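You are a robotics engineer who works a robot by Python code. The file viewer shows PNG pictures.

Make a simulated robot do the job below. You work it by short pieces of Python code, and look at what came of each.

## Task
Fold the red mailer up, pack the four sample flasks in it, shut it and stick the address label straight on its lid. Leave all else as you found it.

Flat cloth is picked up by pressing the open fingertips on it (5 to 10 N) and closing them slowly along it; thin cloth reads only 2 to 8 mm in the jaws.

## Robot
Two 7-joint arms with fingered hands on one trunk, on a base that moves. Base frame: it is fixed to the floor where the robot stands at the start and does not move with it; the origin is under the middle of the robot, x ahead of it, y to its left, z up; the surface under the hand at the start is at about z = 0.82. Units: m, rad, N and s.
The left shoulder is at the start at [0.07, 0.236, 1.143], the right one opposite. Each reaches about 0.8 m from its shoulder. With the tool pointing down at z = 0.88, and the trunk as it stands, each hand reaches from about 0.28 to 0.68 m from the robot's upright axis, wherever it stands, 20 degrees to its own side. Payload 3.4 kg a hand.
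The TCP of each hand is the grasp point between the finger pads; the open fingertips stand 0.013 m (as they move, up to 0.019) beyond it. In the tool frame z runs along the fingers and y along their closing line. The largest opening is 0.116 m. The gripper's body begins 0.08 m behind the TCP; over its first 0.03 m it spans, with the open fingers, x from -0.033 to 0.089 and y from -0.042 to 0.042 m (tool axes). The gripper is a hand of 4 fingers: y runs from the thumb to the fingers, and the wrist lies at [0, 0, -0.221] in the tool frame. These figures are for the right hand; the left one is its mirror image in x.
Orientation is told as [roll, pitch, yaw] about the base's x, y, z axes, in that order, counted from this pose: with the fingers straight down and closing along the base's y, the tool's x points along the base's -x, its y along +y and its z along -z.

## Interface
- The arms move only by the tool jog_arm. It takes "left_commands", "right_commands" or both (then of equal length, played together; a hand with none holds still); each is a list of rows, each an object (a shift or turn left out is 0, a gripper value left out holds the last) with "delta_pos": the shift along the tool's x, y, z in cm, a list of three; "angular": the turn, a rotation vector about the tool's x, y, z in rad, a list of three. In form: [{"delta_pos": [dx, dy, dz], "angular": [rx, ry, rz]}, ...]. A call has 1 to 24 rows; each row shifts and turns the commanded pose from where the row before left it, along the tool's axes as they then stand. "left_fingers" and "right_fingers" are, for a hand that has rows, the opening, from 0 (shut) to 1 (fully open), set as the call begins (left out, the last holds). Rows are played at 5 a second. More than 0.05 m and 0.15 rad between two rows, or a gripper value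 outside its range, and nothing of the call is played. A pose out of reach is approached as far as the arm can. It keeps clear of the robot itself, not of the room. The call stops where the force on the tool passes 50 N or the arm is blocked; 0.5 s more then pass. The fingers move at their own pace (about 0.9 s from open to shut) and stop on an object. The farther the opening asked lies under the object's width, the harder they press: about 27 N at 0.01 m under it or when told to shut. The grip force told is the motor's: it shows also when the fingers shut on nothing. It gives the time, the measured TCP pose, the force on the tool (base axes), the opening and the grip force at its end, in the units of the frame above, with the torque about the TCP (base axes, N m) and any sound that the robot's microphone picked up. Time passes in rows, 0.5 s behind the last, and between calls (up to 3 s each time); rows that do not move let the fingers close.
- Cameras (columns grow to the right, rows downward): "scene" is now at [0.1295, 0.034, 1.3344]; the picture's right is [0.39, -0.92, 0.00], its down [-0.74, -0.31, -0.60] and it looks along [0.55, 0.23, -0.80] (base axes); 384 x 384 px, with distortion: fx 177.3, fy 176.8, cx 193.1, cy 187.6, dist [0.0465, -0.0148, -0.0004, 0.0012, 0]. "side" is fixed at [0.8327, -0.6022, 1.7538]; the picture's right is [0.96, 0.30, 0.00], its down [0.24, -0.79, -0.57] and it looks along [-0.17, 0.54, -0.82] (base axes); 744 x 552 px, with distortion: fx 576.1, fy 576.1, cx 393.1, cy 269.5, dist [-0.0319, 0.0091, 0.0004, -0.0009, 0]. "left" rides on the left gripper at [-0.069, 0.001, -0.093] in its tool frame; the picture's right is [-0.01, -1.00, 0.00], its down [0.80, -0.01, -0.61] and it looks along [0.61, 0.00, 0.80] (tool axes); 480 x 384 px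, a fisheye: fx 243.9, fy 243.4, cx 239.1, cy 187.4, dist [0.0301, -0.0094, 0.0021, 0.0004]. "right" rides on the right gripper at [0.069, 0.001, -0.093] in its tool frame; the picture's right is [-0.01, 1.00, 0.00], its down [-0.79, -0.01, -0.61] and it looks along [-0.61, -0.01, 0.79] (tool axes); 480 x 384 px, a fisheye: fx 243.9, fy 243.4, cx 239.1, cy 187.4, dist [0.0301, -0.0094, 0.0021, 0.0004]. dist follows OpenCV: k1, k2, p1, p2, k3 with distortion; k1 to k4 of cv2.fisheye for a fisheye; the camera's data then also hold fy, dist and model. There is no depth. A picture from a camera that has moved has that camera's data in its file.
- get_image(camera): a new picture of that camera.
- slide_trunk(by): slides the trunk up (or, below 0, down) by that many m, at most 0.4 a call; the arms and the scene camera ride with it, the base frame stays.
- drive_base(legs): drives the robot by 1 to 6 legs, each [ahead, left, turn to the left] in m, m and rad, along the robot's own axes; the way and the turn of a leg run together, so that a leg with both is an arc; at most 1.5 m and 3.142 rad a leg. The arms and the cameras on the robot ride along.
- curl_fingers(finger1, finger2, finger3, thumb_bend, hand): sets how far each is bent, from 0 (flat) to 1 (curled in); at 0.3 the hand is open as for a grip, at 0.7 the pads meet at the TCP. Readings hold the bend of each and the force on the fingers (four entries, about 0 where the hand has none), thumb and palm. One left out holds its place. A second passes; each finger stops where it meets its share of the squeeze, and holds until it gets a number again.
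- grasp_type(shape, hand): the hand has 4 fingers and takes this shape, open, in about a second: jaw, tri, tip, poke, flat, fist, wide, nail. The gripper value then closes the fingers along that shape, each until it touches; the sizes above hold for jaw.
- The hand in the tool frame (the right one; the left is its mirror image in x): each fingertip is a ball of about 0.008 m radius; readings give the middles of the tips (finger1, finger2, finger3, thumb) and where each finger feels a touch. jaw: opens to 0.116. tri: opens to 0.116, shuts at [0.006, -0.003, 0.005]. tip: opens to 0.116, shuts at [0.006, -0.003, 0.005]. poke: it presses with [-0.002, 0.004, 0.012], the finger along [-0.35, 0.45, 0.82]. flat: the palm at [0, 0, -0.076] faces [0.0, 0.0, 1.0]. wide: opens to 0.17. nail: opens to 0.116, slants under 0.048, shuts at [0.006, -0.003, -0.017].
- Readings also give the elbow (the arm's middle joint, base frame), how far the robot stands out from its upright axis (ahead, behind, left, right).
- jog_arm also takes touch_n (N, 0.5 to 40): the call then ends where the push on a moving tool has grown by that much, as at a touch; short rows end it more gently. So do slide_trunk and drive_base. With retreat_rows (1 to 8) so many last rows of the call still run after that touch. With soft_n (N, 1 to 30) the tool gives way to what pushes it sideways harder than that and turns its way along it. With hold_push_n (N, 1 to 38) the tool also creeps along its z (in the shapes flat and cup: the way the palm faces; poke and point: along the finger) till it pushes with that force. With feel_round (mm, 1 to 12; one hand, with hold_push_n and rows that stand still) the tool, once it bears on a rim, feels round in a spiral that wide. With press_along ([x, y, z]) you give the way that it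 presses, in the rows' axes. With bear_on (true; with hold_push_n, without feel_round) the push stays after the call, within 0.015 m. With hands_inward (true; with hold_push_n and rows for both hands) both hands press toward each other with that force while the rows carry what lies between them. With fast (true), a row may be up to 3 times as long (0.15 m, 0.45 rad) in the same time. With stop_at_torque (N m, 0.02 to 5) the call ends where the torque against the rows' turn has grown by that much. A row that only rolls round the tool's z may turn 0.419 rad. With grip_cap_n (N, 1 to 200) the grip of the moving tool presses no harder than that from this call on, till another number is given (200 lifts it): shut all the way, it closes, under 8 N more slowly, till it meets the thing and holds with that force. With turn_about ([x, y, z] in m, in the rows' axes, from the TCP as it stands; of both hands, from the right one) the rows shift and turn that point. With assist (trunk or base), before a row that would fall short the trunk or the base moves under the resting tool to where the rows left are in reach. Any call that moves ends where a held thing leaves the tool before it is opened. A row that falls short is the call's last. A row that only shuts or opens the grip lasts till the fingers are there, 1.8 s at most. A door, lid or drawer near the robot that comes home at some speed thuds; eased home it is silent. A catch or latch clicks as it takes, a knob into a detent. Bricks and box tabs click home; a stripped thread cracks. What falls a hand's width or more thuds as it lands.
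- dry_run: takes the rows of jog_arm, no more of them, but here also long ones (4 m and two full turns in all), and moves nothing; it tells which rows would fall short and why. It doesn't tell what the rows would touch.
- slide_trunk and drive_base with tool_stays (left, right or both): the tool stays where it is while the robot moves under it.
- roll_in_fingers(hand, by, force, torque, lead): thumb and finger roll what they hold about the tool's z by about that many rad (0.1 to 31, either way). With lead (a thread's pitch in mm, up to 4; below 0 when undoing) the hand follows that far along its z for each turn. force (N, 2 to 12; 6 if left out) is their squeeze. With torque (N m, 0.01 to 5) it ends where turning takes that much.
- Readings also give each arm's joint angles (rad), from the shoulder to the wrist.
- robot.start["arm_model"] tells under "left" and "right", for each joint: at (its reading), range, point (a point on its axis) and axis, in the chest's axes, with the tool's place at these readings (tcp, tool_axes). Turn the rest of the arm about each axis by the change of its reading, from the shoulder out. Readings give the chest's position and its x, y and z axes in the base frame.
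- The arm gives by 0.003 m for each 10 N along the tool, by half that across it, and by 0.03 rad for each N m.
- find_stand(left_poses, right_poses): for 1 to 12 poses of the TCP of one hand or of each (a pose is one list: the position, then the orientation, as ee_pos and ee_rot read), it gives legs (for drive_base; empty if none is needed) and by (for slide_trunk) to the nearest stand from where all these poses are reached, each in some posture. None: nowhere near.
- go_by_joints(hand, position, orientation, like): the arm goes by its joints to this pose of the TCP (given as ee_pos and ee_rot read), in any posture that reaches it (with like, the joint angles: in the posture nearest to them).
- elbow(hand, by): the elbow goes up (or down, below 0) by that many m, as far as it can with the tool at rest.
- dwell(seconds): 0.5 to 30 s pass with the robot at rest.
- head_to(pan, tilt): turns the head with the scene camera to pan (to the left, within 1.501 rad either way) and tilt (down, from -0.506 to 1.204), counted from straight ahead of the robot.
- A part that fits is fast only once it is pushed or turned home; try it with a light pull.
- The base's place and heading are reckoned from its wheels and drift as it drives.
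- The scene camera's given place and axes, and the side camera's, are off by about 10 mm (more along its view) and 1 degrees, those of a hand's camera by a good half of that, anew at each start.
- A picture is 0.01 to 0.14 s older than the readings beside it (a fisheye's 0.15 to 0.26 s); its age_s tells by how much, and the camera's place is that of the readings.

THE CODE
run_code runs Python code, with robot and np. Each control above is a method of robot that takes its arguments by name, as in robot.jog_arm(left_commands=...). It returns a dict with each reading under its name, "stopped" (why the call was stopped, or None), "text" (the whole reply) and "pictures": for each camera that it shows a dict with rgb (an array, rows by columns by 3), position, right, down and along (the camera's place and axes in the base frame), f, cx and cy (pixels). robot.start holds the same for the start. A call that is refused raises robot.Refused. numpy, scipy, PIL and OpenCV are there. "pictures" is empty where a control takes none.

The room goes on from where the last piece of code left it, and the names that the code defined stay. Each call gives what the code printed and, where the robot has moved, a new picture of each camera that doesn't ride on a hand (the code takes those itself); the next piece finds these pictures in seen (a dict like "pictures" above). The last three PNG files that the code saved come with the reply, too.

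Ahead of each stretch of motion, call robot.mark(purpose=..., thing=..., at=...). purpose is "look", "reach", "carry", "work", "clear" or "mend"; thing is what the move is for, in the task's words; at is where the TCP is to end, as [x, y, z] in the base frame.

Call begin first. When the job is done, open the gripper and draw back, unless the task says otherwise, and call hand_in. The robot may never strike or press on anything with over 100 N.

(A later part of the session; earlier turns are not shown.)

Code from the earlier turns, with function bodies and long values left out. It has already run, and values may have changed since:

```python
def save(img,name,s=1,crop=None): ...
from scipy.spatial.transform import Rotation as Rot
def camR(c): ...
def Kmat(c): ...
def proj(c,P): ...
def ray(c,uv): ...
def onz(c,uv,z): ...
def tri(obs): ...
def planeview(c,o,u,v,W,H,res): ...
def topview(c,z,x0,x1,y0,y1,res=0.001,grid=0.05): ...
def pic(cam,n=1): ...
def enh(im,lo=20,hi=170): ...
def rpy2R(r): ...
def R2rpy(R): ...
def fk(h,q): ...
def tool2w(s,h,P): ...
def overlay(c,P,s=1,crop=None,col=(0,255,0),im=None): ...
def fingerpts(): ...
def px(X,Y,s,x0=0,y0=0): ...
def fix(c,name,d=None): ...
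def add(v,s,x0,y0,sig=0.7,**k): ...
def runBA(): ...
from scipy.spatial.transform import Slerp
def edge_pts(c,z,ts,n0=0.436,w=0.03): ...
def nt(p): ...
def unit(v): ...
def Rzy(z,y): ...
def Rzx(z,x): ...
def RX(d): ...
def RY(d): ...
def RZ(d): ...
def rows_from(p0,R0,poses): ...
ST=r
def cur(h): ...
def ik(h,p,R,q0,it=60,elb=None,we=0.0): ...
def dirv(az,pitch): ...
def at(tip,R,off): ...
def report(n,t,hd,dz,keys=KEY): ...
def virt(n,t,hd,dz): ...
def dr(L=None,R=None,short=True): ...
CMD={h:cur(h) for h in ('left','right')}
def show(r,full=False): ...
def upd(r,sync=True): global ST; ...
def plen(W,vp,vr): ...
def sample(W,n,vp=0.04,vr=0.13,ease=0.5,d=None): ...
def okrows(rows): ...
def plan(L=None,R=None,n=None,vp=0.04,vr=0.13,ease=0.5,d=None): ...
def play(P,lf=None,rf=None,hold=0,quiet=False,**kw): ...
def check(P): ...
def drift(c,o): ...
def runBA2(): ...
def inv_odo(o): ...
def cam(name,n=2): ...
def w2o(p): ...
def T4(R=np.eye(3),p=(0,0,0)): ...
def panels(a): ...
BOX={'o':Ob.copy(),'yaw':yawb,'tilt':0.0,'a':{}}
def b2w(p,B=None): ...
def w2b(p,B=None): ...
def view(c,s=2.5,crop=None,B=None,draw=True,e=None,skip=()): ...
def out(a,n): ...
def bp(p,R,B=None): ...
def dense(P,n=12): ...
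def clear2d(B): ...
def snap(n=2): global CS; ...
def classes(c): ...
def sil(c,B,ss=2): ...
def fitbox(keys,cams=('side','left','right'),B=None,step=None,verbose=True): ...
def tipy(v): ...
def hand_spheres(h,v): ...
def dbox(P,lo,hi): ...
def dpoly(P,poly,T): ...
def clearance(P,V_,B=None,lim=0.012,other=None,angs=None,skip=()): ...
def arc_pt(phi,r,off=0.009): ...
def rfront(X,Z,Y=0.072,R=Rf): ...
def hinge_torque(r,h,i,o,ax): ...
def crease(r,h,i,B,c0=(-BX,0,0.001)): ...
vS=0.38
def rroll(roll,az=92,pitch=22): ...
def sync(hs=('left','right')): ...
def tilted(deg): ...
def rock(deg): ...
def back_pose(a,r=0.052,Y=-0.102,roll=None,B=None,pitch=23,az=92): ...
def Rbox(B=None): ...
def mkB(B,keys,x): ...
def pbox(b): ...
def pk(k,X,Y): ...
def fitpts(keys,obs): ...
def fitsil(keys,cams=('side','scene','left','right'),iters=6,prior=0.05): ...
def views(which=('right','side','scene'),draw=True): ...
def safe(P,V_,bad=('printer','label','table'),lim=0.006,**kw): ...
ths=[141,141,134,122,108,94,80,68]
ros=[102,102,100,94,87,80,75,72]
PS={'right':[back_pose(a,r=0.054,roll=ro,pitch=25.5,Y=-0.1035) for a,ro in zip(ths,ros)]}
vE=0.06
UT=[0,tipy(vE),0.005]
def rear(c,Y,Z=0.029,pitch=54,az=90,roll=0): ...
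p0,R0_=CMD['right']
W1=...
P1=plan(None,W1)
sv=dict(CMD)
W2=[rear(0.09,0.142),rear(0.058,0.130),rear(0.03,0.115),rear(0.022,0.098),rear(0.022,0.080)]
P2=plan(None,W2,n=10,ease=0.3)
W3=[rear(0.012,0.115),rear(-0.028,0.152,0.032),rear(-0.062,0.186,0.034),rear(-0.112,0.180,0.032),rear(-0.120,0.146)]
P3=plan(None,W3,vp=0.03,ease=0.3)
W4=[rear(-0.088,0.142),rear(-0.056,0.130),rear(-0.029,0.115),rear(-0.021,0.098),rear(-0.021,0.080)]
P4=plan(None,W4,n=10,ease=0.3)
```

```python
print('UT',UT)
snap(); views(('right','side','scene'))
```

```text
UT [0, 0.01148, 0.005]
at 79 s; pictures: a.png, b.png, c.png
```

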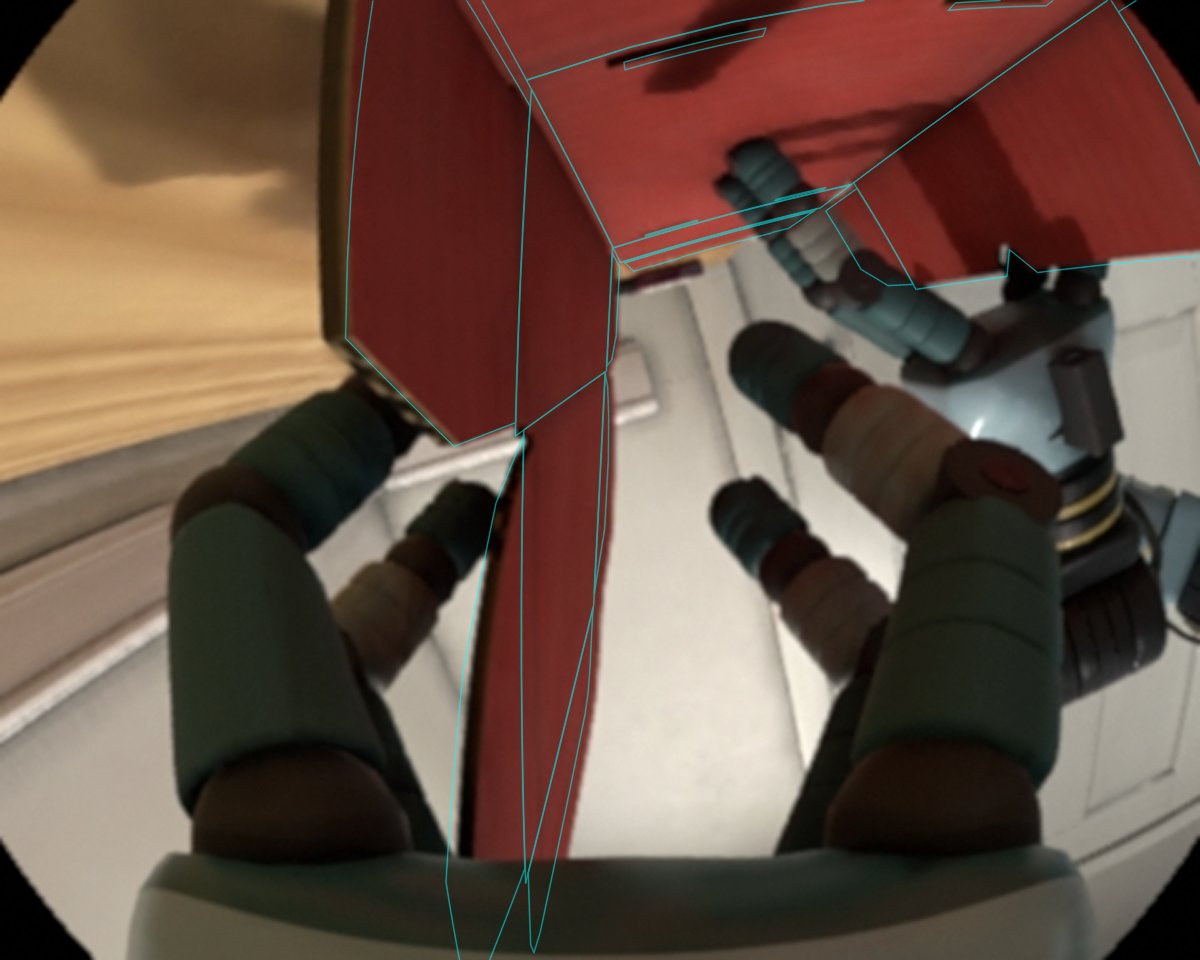

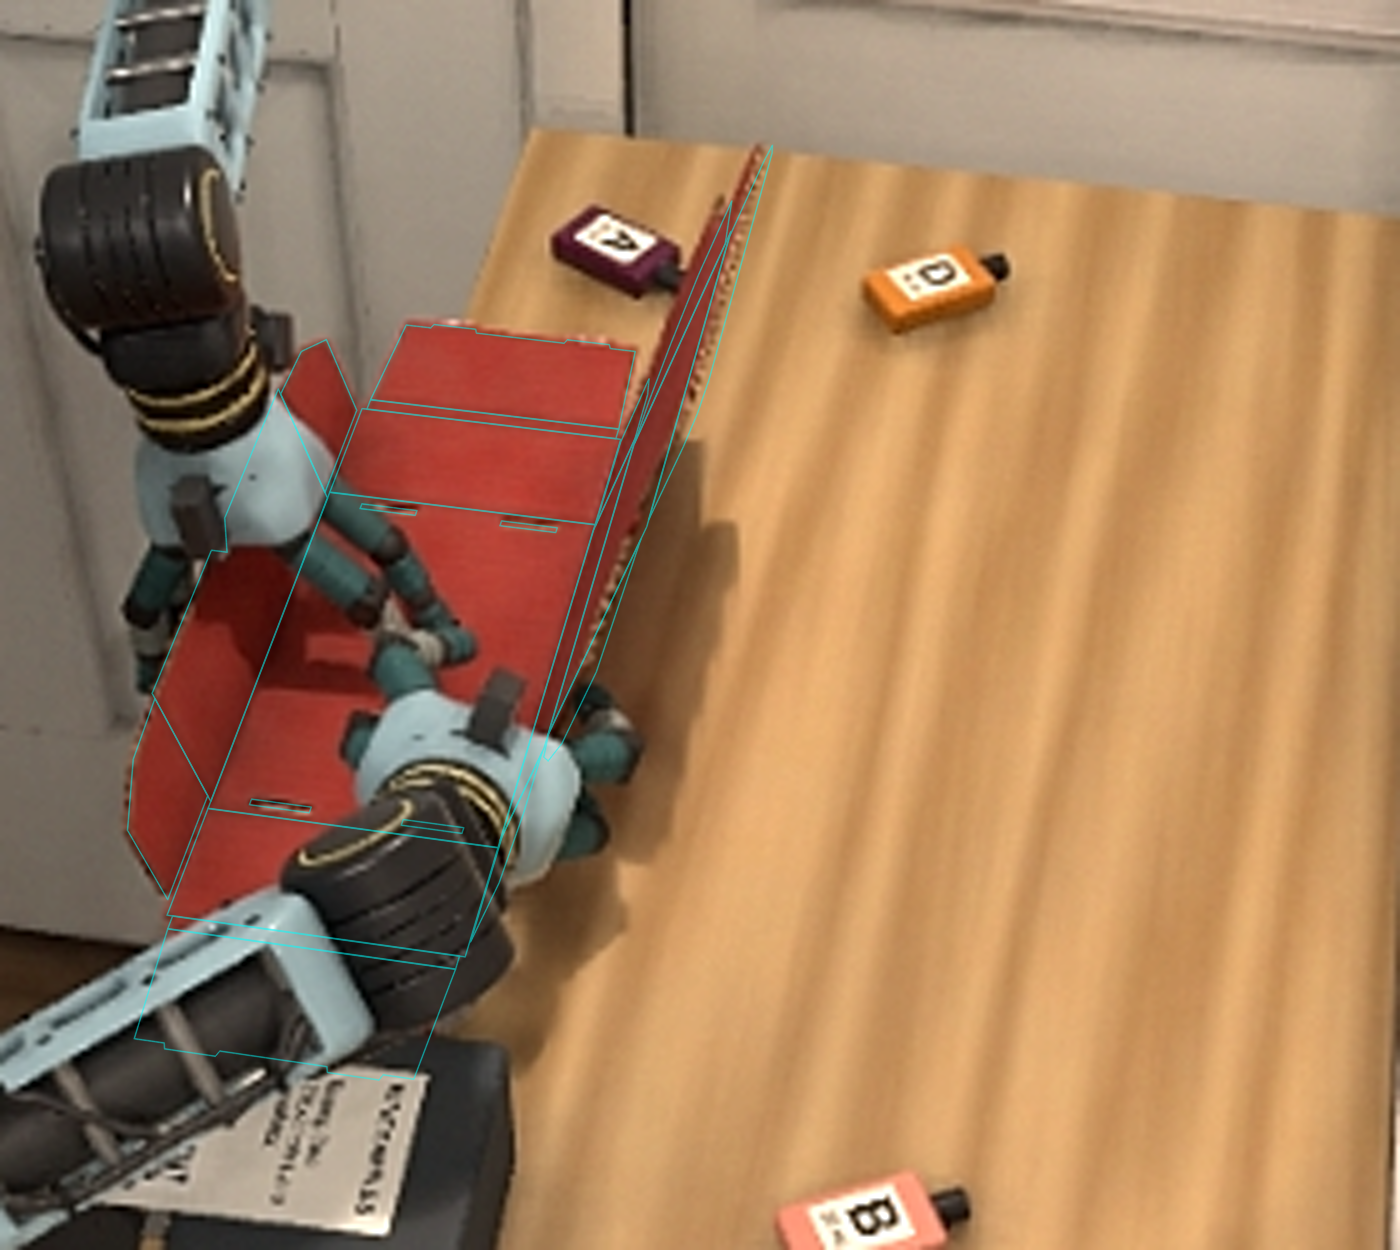

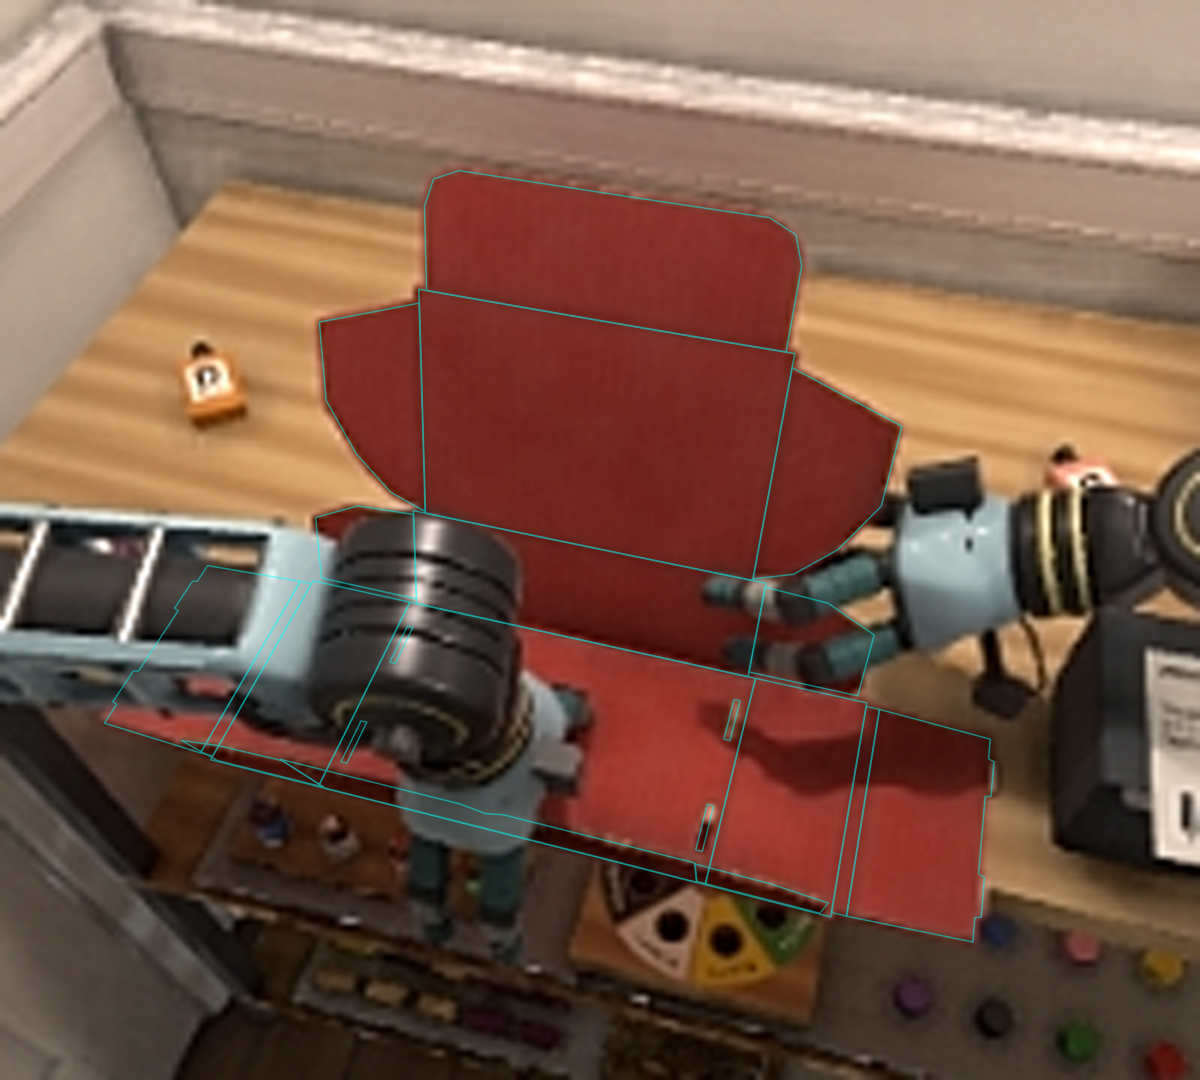

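```python
for nm in ['W1','W2','W3','W4']:
    print(nm)
    for p,R in globals()[nm]:
        pb=w2b(p); Rb=Rbox().T@R
        print('  TCP',pb.round(4),'UT',(pb+Rb@np.array(UT)).round(4),'z',Rb[:,2].round(2),'y',Rb[:,1].round(2))
```

```text
W1
  TCP [ 0.085  -0.1435  0.1003] UT [ 0.0746 -0.1368  0.1025] z [-0.03  0.87 -0.5 ] y [-0.89  0.2   0.41]
  TCP [ 0.122 -0.195  0.105] UT [ 0.1152 -0.1851  0.1086] z [-0.01  0.74 -0.67] y [-0.58  0.54  0.61]
  TCP [ 0.1296 -0.184   0.0569] UT [ 0.128 -0.172  0.06 ] z [ 0.    0.62 -0.79] y [-0.14  0.78  0.61]
  TCP [ 0.124  -0.1582  0.0263] UT [ 0.124 -0.146  0.029] z [ 0.    0.59 -0.81] y [0.   0.81 0.59]
W2
  TCP [ 0.09   -0.1542  0.0263] UT [ 0.09  -0.142  0.029] z [ 0.    0.59 -0.81] y [0.   0.81 0.59]
  TCP [ 0.058  -0.1422  0.0263] UT [ 0.058 -0.13   0.029] z [ 0.    0.59 -0.81] y [0.   0.81 0.59]
  TCP [ 0.03   -0.1272  0.0263] UT [ 0.03  -0.115  0.029] z [ 0.    0.59 -0.81] y [0.   0.81 0.59]
  TCP [ 0.022  -0.1102  0.0263] UT [ 0.022 -0.098  0.029] z [ 0.    0.59 -0.81] y [0.   0.81 0.59]
  TCP [ 0.022  -0.0922  0.0263] UT [ 0.022 -0.08   0.029] z [ 0.    0.59 -0.81] y [0.   0.81 0.59]
W3
  TCP [ 0.012  -0.1272  0.0263] UT [ 0.012 -0.115  0.029] z [ 0.    0.59 -0.81] y [0.   0.81 0.59]
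  TCP [-0.028  -0.1642  0.0293] UT [-0.028 -0.152  0.032] z [ 0.    0.59 -0.81] y [0.   0.81 0.59]
  TCP [-0.062  -0.1982  0.0313] UT [-0.062 -0.186  0.034] z [ 0.    0.59 -0.81] y [0.   0.81 0.59]
  TCP [-0.112  -0.1922  0.0293] UT [-0.112 -0.18   0.032] z [ 0.    0.59 -0.81] y [0.   0.81 0.59]
  TCP [-0.12   -0.1582  0.0263] UT [-0.12  -0.146  0.029] z [ 0.    0.59 -0.81] y [0.   0.81 0.59]
W4
  TCP [-0.088  -0.1542  0.0263] UT [-0.088 -0.142  0.029] z [ 0.    0.59 -0.81] y [0.   0.81 0.59]
  TCP [-0.056  -0.1422  0.0263] UT [-0.056 -0.13   0.029] z [ 0.    0.59 -0.81] y [0.   0.81 0.59]
  TCP [-0.029  -0.1272  0.0263] UT [-0.029 -0.115  0.029] z [ 0.    0.59 -0.81] y [0.   0.81 0.59]
  TCP [-0.021  -0.1102  0.0263] UT [-0.021 -0.098  0.029] z [ 0.    0.59 -0.81] y [0.   0.81 0.59]
  TCP [-0.021  -0.0922  0.0263] UT [-0.021 -0.08   0.029] z [ 0.    0.59 -0.81] y [0.   0.81 0.59]
at 79 s; pictures: none, as the robot has not moved
```

```python
import time
def _RZ(d): c,s=np.cos(np.radians(d)),np.sin(np.radians(d)); return np.array([[c,-s,0],[s,c,0],[0,0,1.]])
def _RY(d): c,s=np.cos(np.radians(d)),np.sin(np.radians(d)); return np.array([[c,0,s],[0,1.,0],[-s,0,c]])
def _RX(d): c,s=np.cos(np.radians(d)),np.sin(np.radians(d)); return np.array([[1.,0,0],[0,c,-s],[0,s,c]])
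print(np.allclose(_RZ(20),RZ(20)),np.allclose(_RY(20),RY(20)),np.allclose(_RX(20),RX(20)))
RX,RY,RZ=_RX,_RY,_RZ
t0=time.time(); [panels(BOX['a']) for _ in range(100)]; print((time.time()-t0)*10,'ms')
```

```text
True True True
1.0962128639221191 ms
at 79 s; pictures: none, as the robot has not moved
```

```python
def dpoly(P,poly,T):
    R=T[:3,:3]; q=(P-T[:3,3])@R; pl=((poly-T[:3,3])@R)[:,:2]
    A=pl; Bv=np.roll(pl,-1,0); E=Bv-A; D=q[:,None,:2]-A[None]
    u=np.clip((D*E).sum(2)/(E*E).sum(1),0,1); d=np.linalg.norm(D-u[...,None]*E,axis=2).min(1)
    y=q[:,1:2]; x=q[:,0:1]; cr=((A[:,1]>y)!=(Bv[:,1]>y))&(x<E[:,0]*(y-A[:,1])/np.where(np.abs(E[:,1])<1e-12,1e-12,E[:,1])+A[:,0])
    d=np.where(cr.sum(1)%2==1,0,d)
    return np.hypot(d,q[:,2])-0.001
LEN=dict(f=.207,b=.207,lid=.192,tuck=.184,efL=.0585,efR=.0585,ebL=.0585,ebR=.0585,oL=.132,oR=.132,sL=.127,sR=.127,jL=.127,jR=.127,dL=.12,dR=.12)
SB=58.
def tq(th,rest,virgin):
    # Nm/m; rest = plastic set
    e=th-rest
    if virgin: t=np.sign(e)*np.interp(abs(e),[0,25,50,200],[0,1.55,0.89,0.89])
    else: t=np.clip(e/SB,-1,1)*0.89
    return t+0.15*max(0,th-135)
def qsim(P,h,v,a0,rest,keys,pans,step=0.002,K=4000.,B=None,verbose=1,extra=None):
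    B=B or BOX; a=dict(a0); rest=dict(rest); th=np.array([a.get(k,0.) for k in keys],float); log=[]
    def full(th):
        d=dict(a,**dict(zip(keys,th)))
        for s in 'LR':
            if 'j'+s in d: d['i'+s]=d['j'+s]+d['s'+s]
        return d
    prev=P[0]; vs=v if isinstance(v,(list,np.ndarray)) else [v]*len(P); pv=vs[0]
    for i,(p,R) in enumerate(P):
        m=max(1,int(np.ceil(max(np.linalg.norm(p-prev[0])+0.1*Rot.from_matrix(prev[1].T@R).magnitude(),abs(vs[i]-pv)*0.058)/step)))
        sl=Slerp([0,1],Rot.from_matrix([prev[1],R]))
        for u in np.arange(1,m+1)/m:
            c,rr,nm=hand_spheres(h,pv+(vs[i]-pv)*u); W=w2b(prev[0]+(p-prev[0])*u+c@sl(u).as_matrix().T,B)
            def pen(th):
                PN=panels(full(th)); o=[np.minimum(0,dpoly(W,*PN[k])-rr) for k in pans]
                if extra: o.append(extra(PN))
                return np.concatenate(o)
            for it in range(12):
                d=pen(th); J=np.stack([(pen(th+0.05*np.eye(len(th))[j])-d)/np.radians(0.05) for j in range(len(th))],1)
                g=np.array([LEN[k]*tq(t,rest.get(k,0.),k not in rest) for k,t in zip(keys,th)])+K*J.T@d
                H=K*J.T@J+np.diag([LEN[k]*(3.0+(8 if t>135 else 0)) for k,t in zip(keys,th)])
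                s=-np.degrees(np.linalg.solve(H,g)); s*=min(1,2.0/max(1e-9,np.abs(s).max())); th=th+s
                if np.abs(s).max()<0.1: break
            for k,t in zip(keys,th):
                if k in rest: rest[k]=float(np.clip(rest[k],t-SB,t+SB))
                elif abs(t)>SB: rest[k]=float(t-np.sign(t)*SB)
        d=pen(th); n=len(rr); con={}
        for j in np.where(d[:n*len(pans)]<-1e-5)[0]: kk=pans[j//n]+':'+nm[j%n]; con[kk]=round(con.get(kk,0)-K*d[j],1)
        log.append(full(th))
        if verbose and (i%verbose==0 or i==len(P)-1): print(i,dict(zip(keys,th.round().astype(int).tolist())),{k:float(x) for k,x in con.items()})
        prev=(p,R); pv=vs[i]
    print('rest',{k:round(x) for k,x in rest.items()})
    return log,rest
def rdir(c,Y,Z,roll,az,pitch): return bp(*at([c,-Y,Z],rroll(roll,az,pitch),UT))
sync(('right',))
p0=w2b(CMD['right'][0]); print(p0)
W1a=[bp(np.array([0.087,-0.140,0.106]),rroll(66,92,31)),bp(np.array([0.108,-0.195,0.122]),rroll(45,91,42))]
pt=48
W1b=[rdir(0.126,0.178,0.070,12,90,pt),rear(0.124,0.152,0.031,pt)]
W2=[rear(0.09,0.149,0.030,pt),rear(0.055,0.141,0.030,pt),rear(0.028,0.122,0.030,pt),rear(0.021,0.100,0.030,pt),rear(0.022,0.080,0.030,pt)]
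P=plan(R=W1a+W1b+W2,vp=0.02); check(P)
n=len(P['right']); vv=[0.38]*8+[0.06]*n
log,rs=qsim(P['right'],'right',vv[:n],BOX['a'],dict(b=70,f=74),['b','ebR'],['b','ebR','lid','dR'])
safe(P,{'left':1,'right':vv},angs=log)
```

```text
[ 0.07300498 -0.09847148  0.0723    ]
23 rows: every row is in reach
0 {'b': 71, 'ebR': 0} {'dR:f-oprox': 1.0}
1 {'b': 70, 'ebR': 0} {}
2 {'b': 70, 'ebR': 0} {}
3 {'b': 70, 'ebR': 0} {}
4 {'b': 70, 'ebR': 0} {}
5 {'b': 70, 'ebR': 0} {}
6 {'b': 70, 'ebR': 0} {}
7 {'b': 70, 'ebR': 0} {}
8 {'b': 70, 'ebR': 0} {}
9 {'b': 70, 'ebR': 0} {}
10 {'b': 70, 'ebR': 0} {}
11 {'b': 70, 'ebR': 0} {}
12 {'b': 70, 'ebR': 0} {}
13 {'b': 70, 'ebR': 0} {}
14 {'b': 74, 'ebR': 3} {'ebR:f+cmid': 0.3}
15 {'b': 90, 'ebR': 13} {'ebR:f+cmid': 1.2}
16 {'b': 94, 'ebR': 36} {'ebR:f+cmid': 1.8}
17 {'b': 76, 'ebR': 66} {'ebR:f+cmid': 0.9}
18 {'b': 69, 'ebR': 76} {'ebR:f+cmid': 0.9}
19 {'b': 71, 'ebR': 89} {'ebR:f+omid': 1.2}
20 {'b': 68, 'ebR': 107} {'ebR:f+omid': 0.1, 'ebR:f+otip': 1.5}
21 {'b': 66, 'ebR': 124} {'ebR:f+otip': 1.4}
22 {'b': 65, 'ebR': 136} {'ebR:f+otip': 1.4}
rest {'b': 70, 'f': 74, 'ebR': 78}
{'r b:f-ctip': (0.0071, 0), 'r ebR:f-cmid': (0.0074, 0), 'r ebR:f-ctip': (0.0043, 0), 'r lid:f-otip': (0.0051, 0), 'r dR:f-oprox': (-0.0003, 0), 'r dR:f-otip': (0.0036, 1), 'hands': (0.0407, 22, 'f-omid', 'f+cmid'), 'r dR:f-ctip': (0.0047, 1), 'r dR:f-omid': (0.0064, 1), 'r printer:f-cprox': (0.0077, 11), 'r table:f-ctip': (0.0066, 15), 'r table:f-otip': (0.0066, 15), 'r dR:f+cmid': (0.0058, 14), 'r table:f-cmid': (0.0069, 15), 'r table:f-omid': (0.0069, 15), 'r ebR:f+cmid': (-0.0003, 15), 'r ebR:f+ctip': (0.0001, 16), 'r oR:f-cmid': (0.0049, 16), 'r oR:f-ctip': (0.0046, 15), 'r sR:f-cmid': (0.005, 16), 'r sR:f-ctip': (0.0065, 15), 'r iR:f-cmid': (0.0052, 16), 'r oR:f-omid':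 (0.0049, 17), 'r oR:f-otip': (0.0046, 18), 'r sR:f-omid': (0.0055, 18), 'r iR:f-omid': (0.0057, 18), 'r ebR:f+omid': (-0.0003, 19), 'r ebR:f+otip': (-0.0004, 20), 'r base:f-cmid': (0.0049, 22), 'r base:f-ctip': (0.0046, 21), 'r base:f-omid': (0.0049, 22), 'r base:f-otip': (0.0046, 21), 'r ebR:f-otip': (0.0069, 22)}
at 79 s; pictures: scene, side
```

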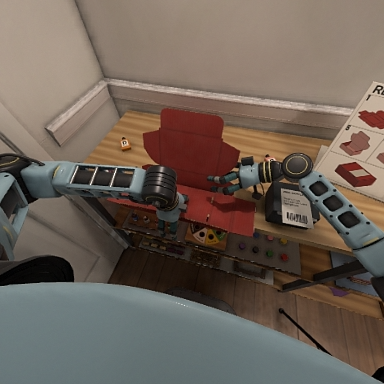

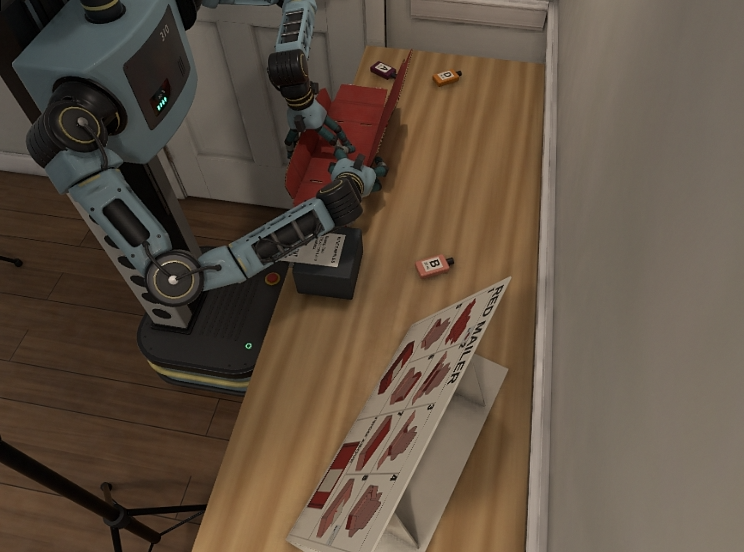

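```python
W1b=[rdir(0.128,0.170,0.072,12,90,pt),rear(0.124,0.151,0.031,pt)]
P=plan(R=W1a+W1b+W2,vp=0.026,ease=0.3); n=len(P['right']); print(n)
for i,(p,R) in enumerate(P['right']): print(i,(w2b(p)+Rbox().T@R@UT).round(3),end='; ')
k=next(i for i,(p,R) in enumerate(P['right']) if w2b(p)[1]<-0.185)+1
vv=[0.38]*k+[0.06]*(n-k)
log,rs=qsim(P['right'],'right',vv,BOX['a'],dict(b=70,f=74),['b','ebR'],['b','ebR','lid','dR'],verbose=2)
ok=safe(P,{'left':1,'right':vv},angs=log,show=0.009,skip=('oR','sR','iR','base','ebR')) and check(P); print(ok,k)
if ok and rs.get('ebR',0)>70:
    robot.mark(purpose='reach',thing='right back ear of the red mailer',at=list(map(float,W1b[-1][0])))
    r=play({'right':P['right'][:k]},quiet=True)
    j=next(i for i,(p,R) in enumerate(P['right']) if i>k and w2b(p)[2]<0.035)
    print(k,j)
    robot.mark(purpose='work',thing='right back ear of the red mailer',at=list(map(float,W2[-1][0])))
    r=play({'right':P['right'][k:]},rf=0.06)
    snap(); BOX['a'].update(b=log[-1]['b'],ebR=log[-1]['ebR']); views()
```

```text
18
0 [ 0.067 -0.107  0.088]; 1 [ 0.072 -0.123  0.101]; 2 [ 0.078 -0.139  0.11 ]; 3 [ 0.085 -0.159  0.117]; 4 [ 0.093 -0.178  0.122]; 5 [ 0.1   -0.186  0.125]; 6 [ 0.108 -0.185  0.121]; 7 [ 0.116 -0.182  0.11 ]; 8 [ 0.123 -0.177  0.093]; 9 [ 0.128 -0.171  0.075]; 10 [ 0.128 -0.159  0.047]; 11 [ 0.121 -0.151  0.031]; 12 [ 0.091 -0.149  0.03 ]; 13 [ 0.065 -0.144  0.03 ]; 14 [ 0.042 -0.135  0.03 ]; 15 [ 0.026 -0.119  0.03 ]; 16 [ 0.021 -0.099  0.03 ]; 17 [ 0.022 -0.08   0.03 ]; 0 {'b': 70, 'ebR': 0} {}
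2 {'b': 70, 'ebR': 0} {}
4 {'b': 70, 'ebR': 0} {}
6 {'b': 70, 'ebR': 0} {}
8 {'b': 70, 'ebR': 0} {}
10 {'b': 70, 'ebR': 0} {}
12 {'b': 86, 'ebR': 11} {'ebR:f+cmid': 0.9}
14 {'b': 71, 'ebR': 71} {'ebR:f+cmid': 0.9}
16 {'b': 67, 'ebR': 112} {'ebR:f+otip': 1.5}
17 {'b': 65, 'ebR': 136} {'ebR:f+otip': 1.4}
rest {'b': 70, 'f': 74, 'ebR': 78}
{'r lid:f-otip': (0.0058, 0), 'r dR:f-cmid': (0.0089, 0), 'r dR:f-ctip': (0.0054, 0), 'r dR:f-oprox': (0.0032, 0), 'r dR:f-omid': (0.0065, 0), 'r dR:f-otip': (0.0037, 0), 'hands': (0.0407, 17, 'f-omid', 'f+cmid'), 'r dR:f+cmid': (0.0045, 11), 'r table:f-cmid': (0.0069, 12), 'r table:f-ctip': (0.0066, 12), 'r table:f-omid': (0.0069, 12), 'r table:f-otip': (0.0066, 12)}
18 rows: every row is in reach
True 5
5 11
t: 83.5
left_ee_pos: [0.3667, 0.3038, 0.8207]
left_ee_rot: [-0.181, 0.002, 1.668]
left_wrist_force: [-3.9, 1.4, 18.9]
left_finger_gap: 0.1153
left_grasp_force: 0.1
left_finger forces: [0.0, 0.0, 7.8, 0.1, 10.6, 0.1]
left_touch: [-, -, [0.0194, -0.0653, 0.0107], [-0.0184, -0.0652, 0.01]]
left_joint angles: [1.038, 0.892, -1.449, 2.332, -2.19, 1.548, 1.391]
left_elbow: [0.2172, 0.5856, 1.0464]
right_ee_pos: [0.4538, 0.2213, 0.847]
right_ee_rot: [0.734, 0.0, 0.117]
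right_wrist_force: [0.8, 0.2, 1.2]
right_finger_gap: 0.0077
right_grasp_force: 0.2
right_finger forces: [0.1, 0.9, 0.0, 0.0, 0.0, 0.0]
right_touch: [-, [-0.023, 0.0125, 0.0144], -, -]
right_joint angles: [0.866, 0.574, -1.161, 1.81, 1.377, -1.038, -0.567]
right_elbow: [0.3408, -0.2024, 0.9942]
right joints allow a turn about the tool's z of: [4.014, -2.443]
right off plan mm [-0.2  0.7 -0.3] deg 0.3
at 84 s; pictures: scene, side, a.png, b.png, c.png
```

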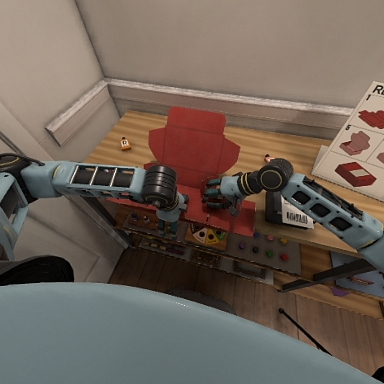

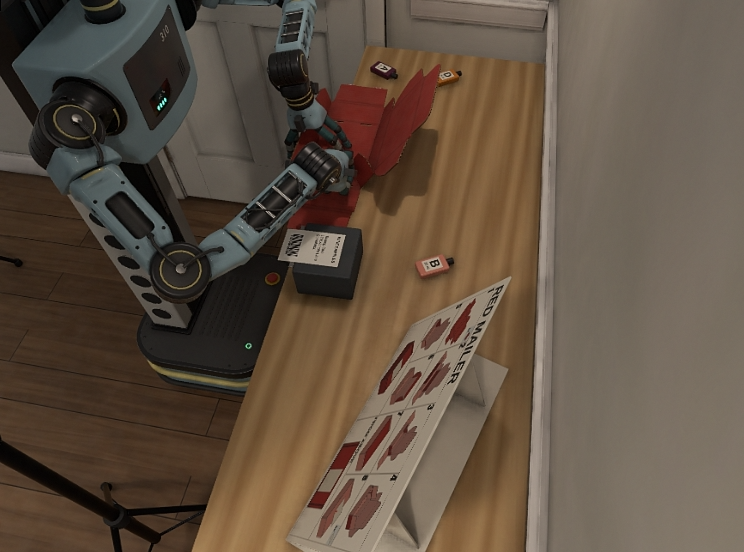

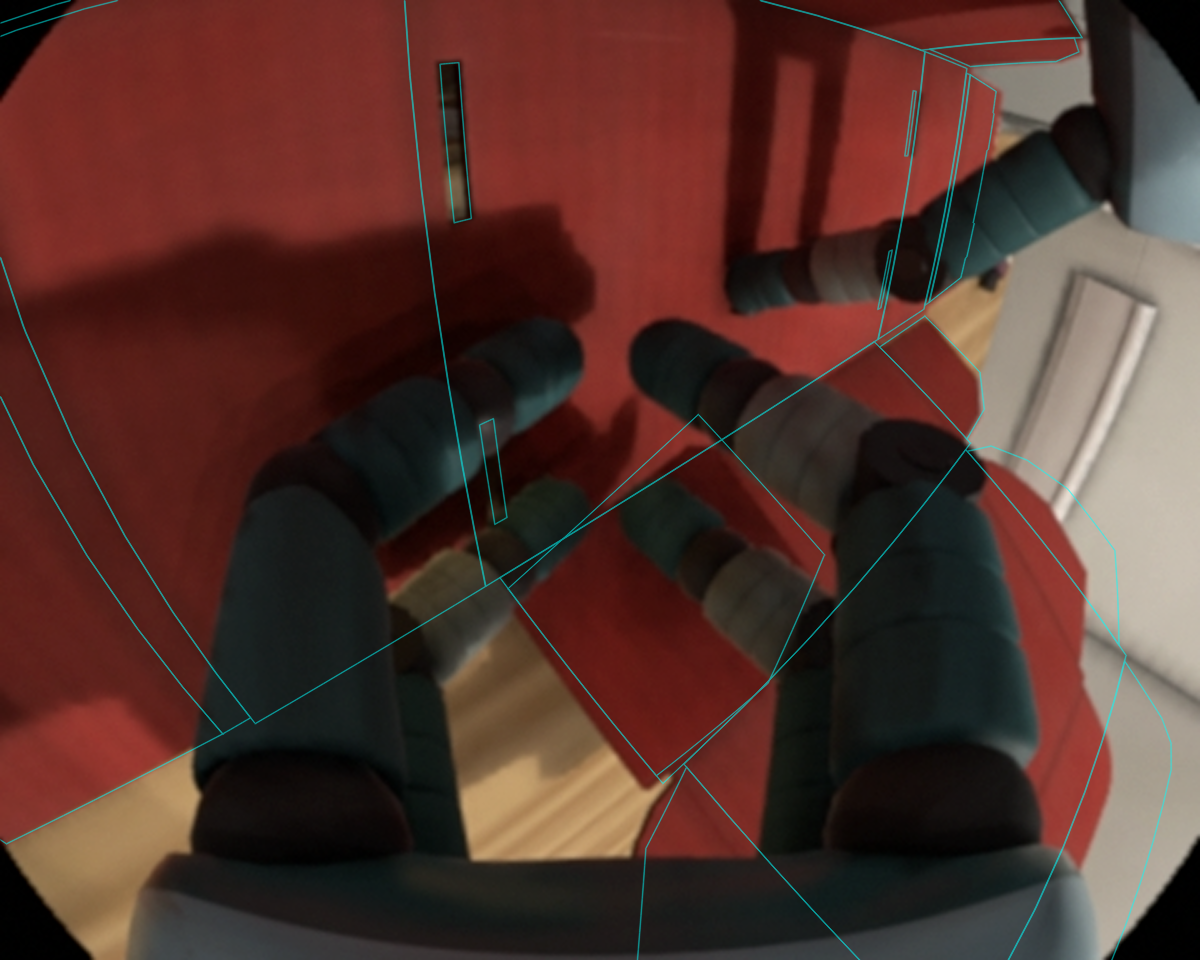

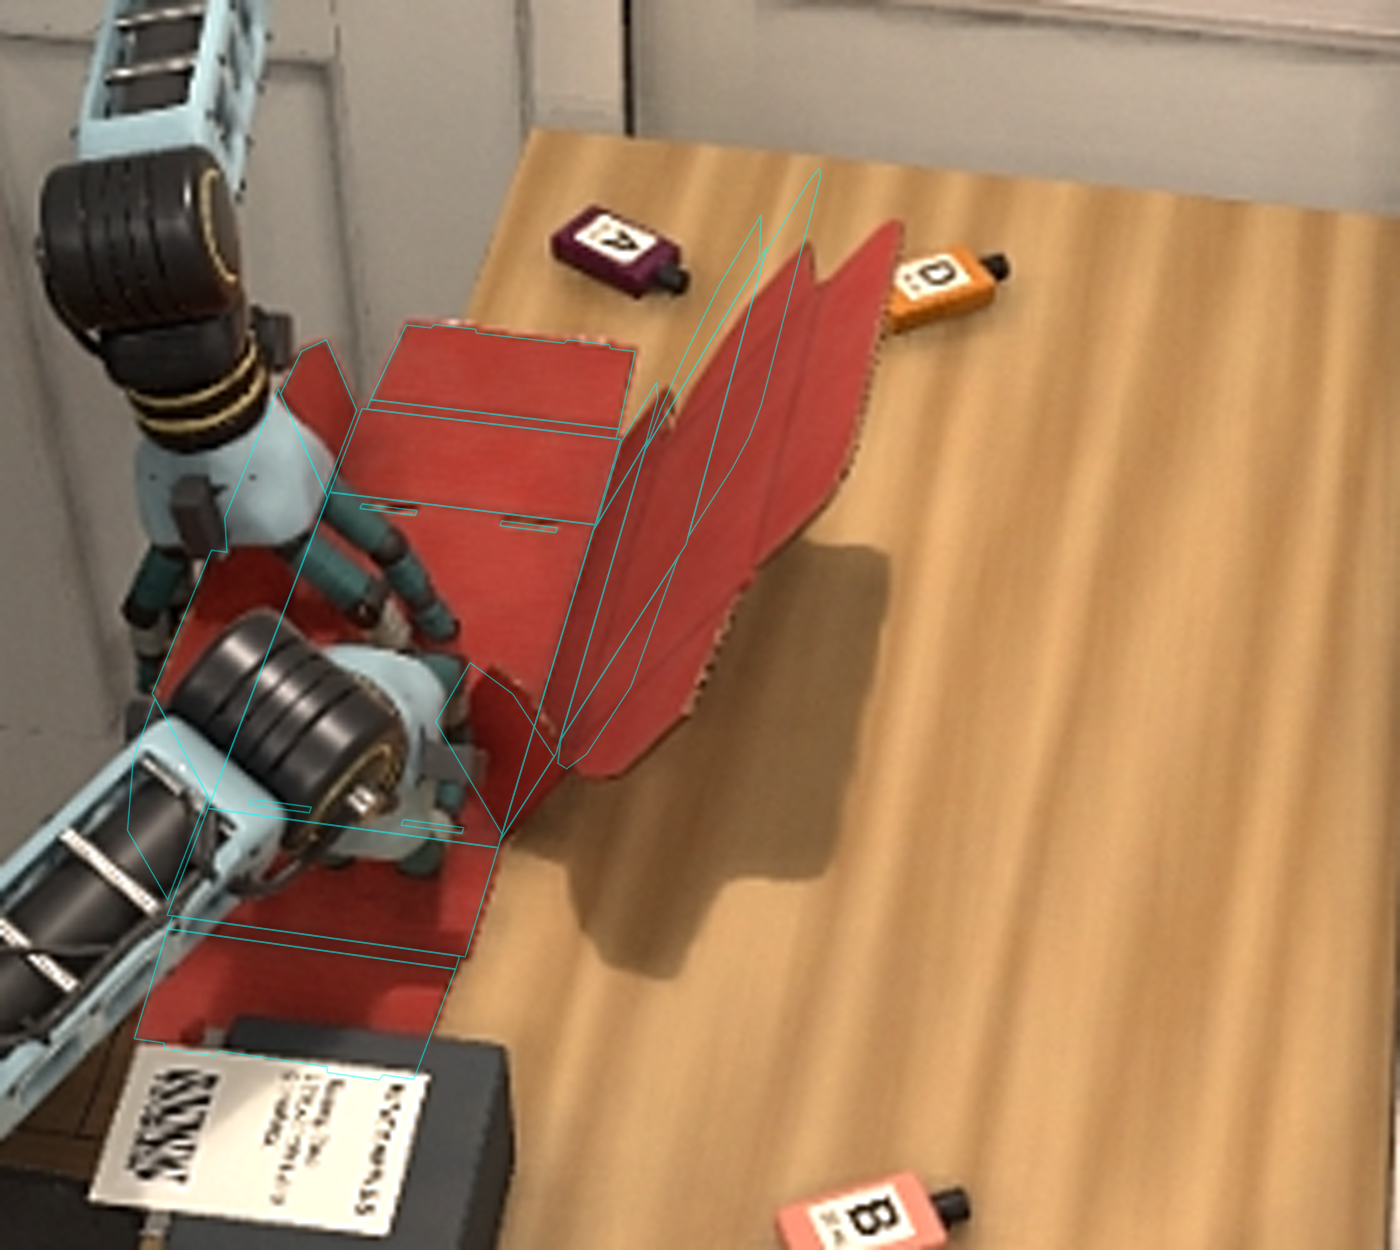

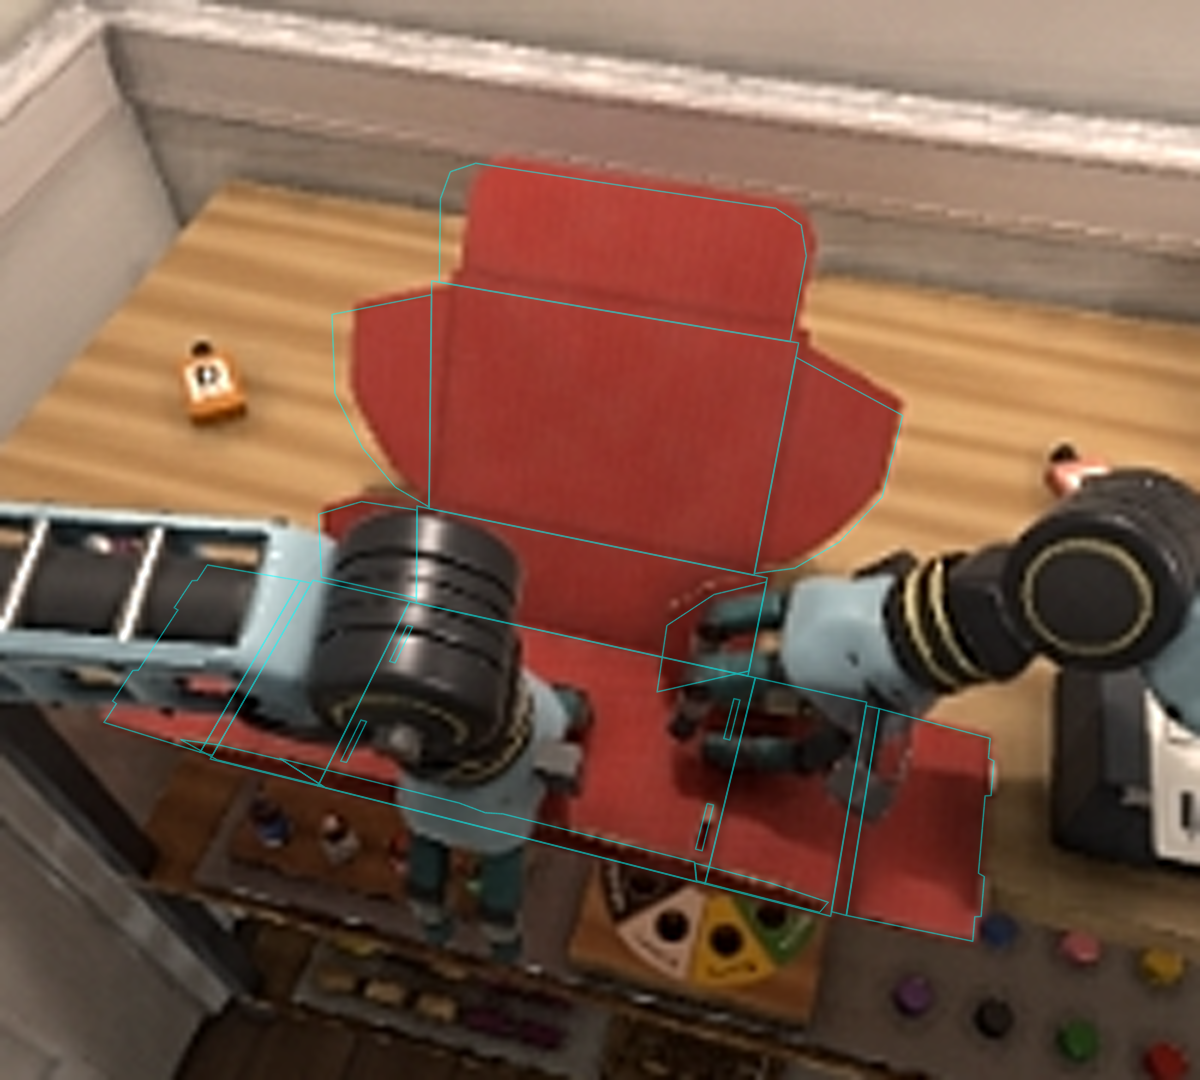

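```python
BOX['a'].update(b=56,ebR=128)
fitsil(['b','lid'],cams=('side','scene'))
c=CS['right']
# ear corners seen in right camera (2.5x view)
obs=[(690,446),(648,788)]
for e in (120,125,130,135):
    PN=panels(dict(BOX['a'],ebR=e)); print(e,((proj(c,b2w(PN['ebR'][0]))+0.5)*2.5).round().tolist())
views()
```

```text
box n,t [0.4561 0.2563] dz 0.0000 yaw rel -0.5 tilt 0.0 roll 0.0 {'f': 74.3, 'efL': 0.0, 'efR': 0.0, 'b': 58.2, 'lid': -2.9, 'ebR': 128.0, 'tuck': 0.0}
{'side': 248, 'scene': 166} rms 1.36
120 [[508.0, 589.0], [696.0, 432.0], [823.0, 602.0], [753.0, 717.0], [645.0, 777.0]]
125 [[508.0, 589.0], [703.0, 431.0], [825.0, 594.0], [756.0, 710.0], [645.0, 777.0]]
130 [[508.0, 589.0], [709.0, 431.0], [826.0, 587.0], [758.0, 705.0], [645.0, 777.0]]
135 [[508.0, 589.0], [712.0, 432.0], [825.0, 583.0], [759.0, 700.0], [645.0, 777.0]]
at 84 s; pictures: a.png, b.png, c.png
```

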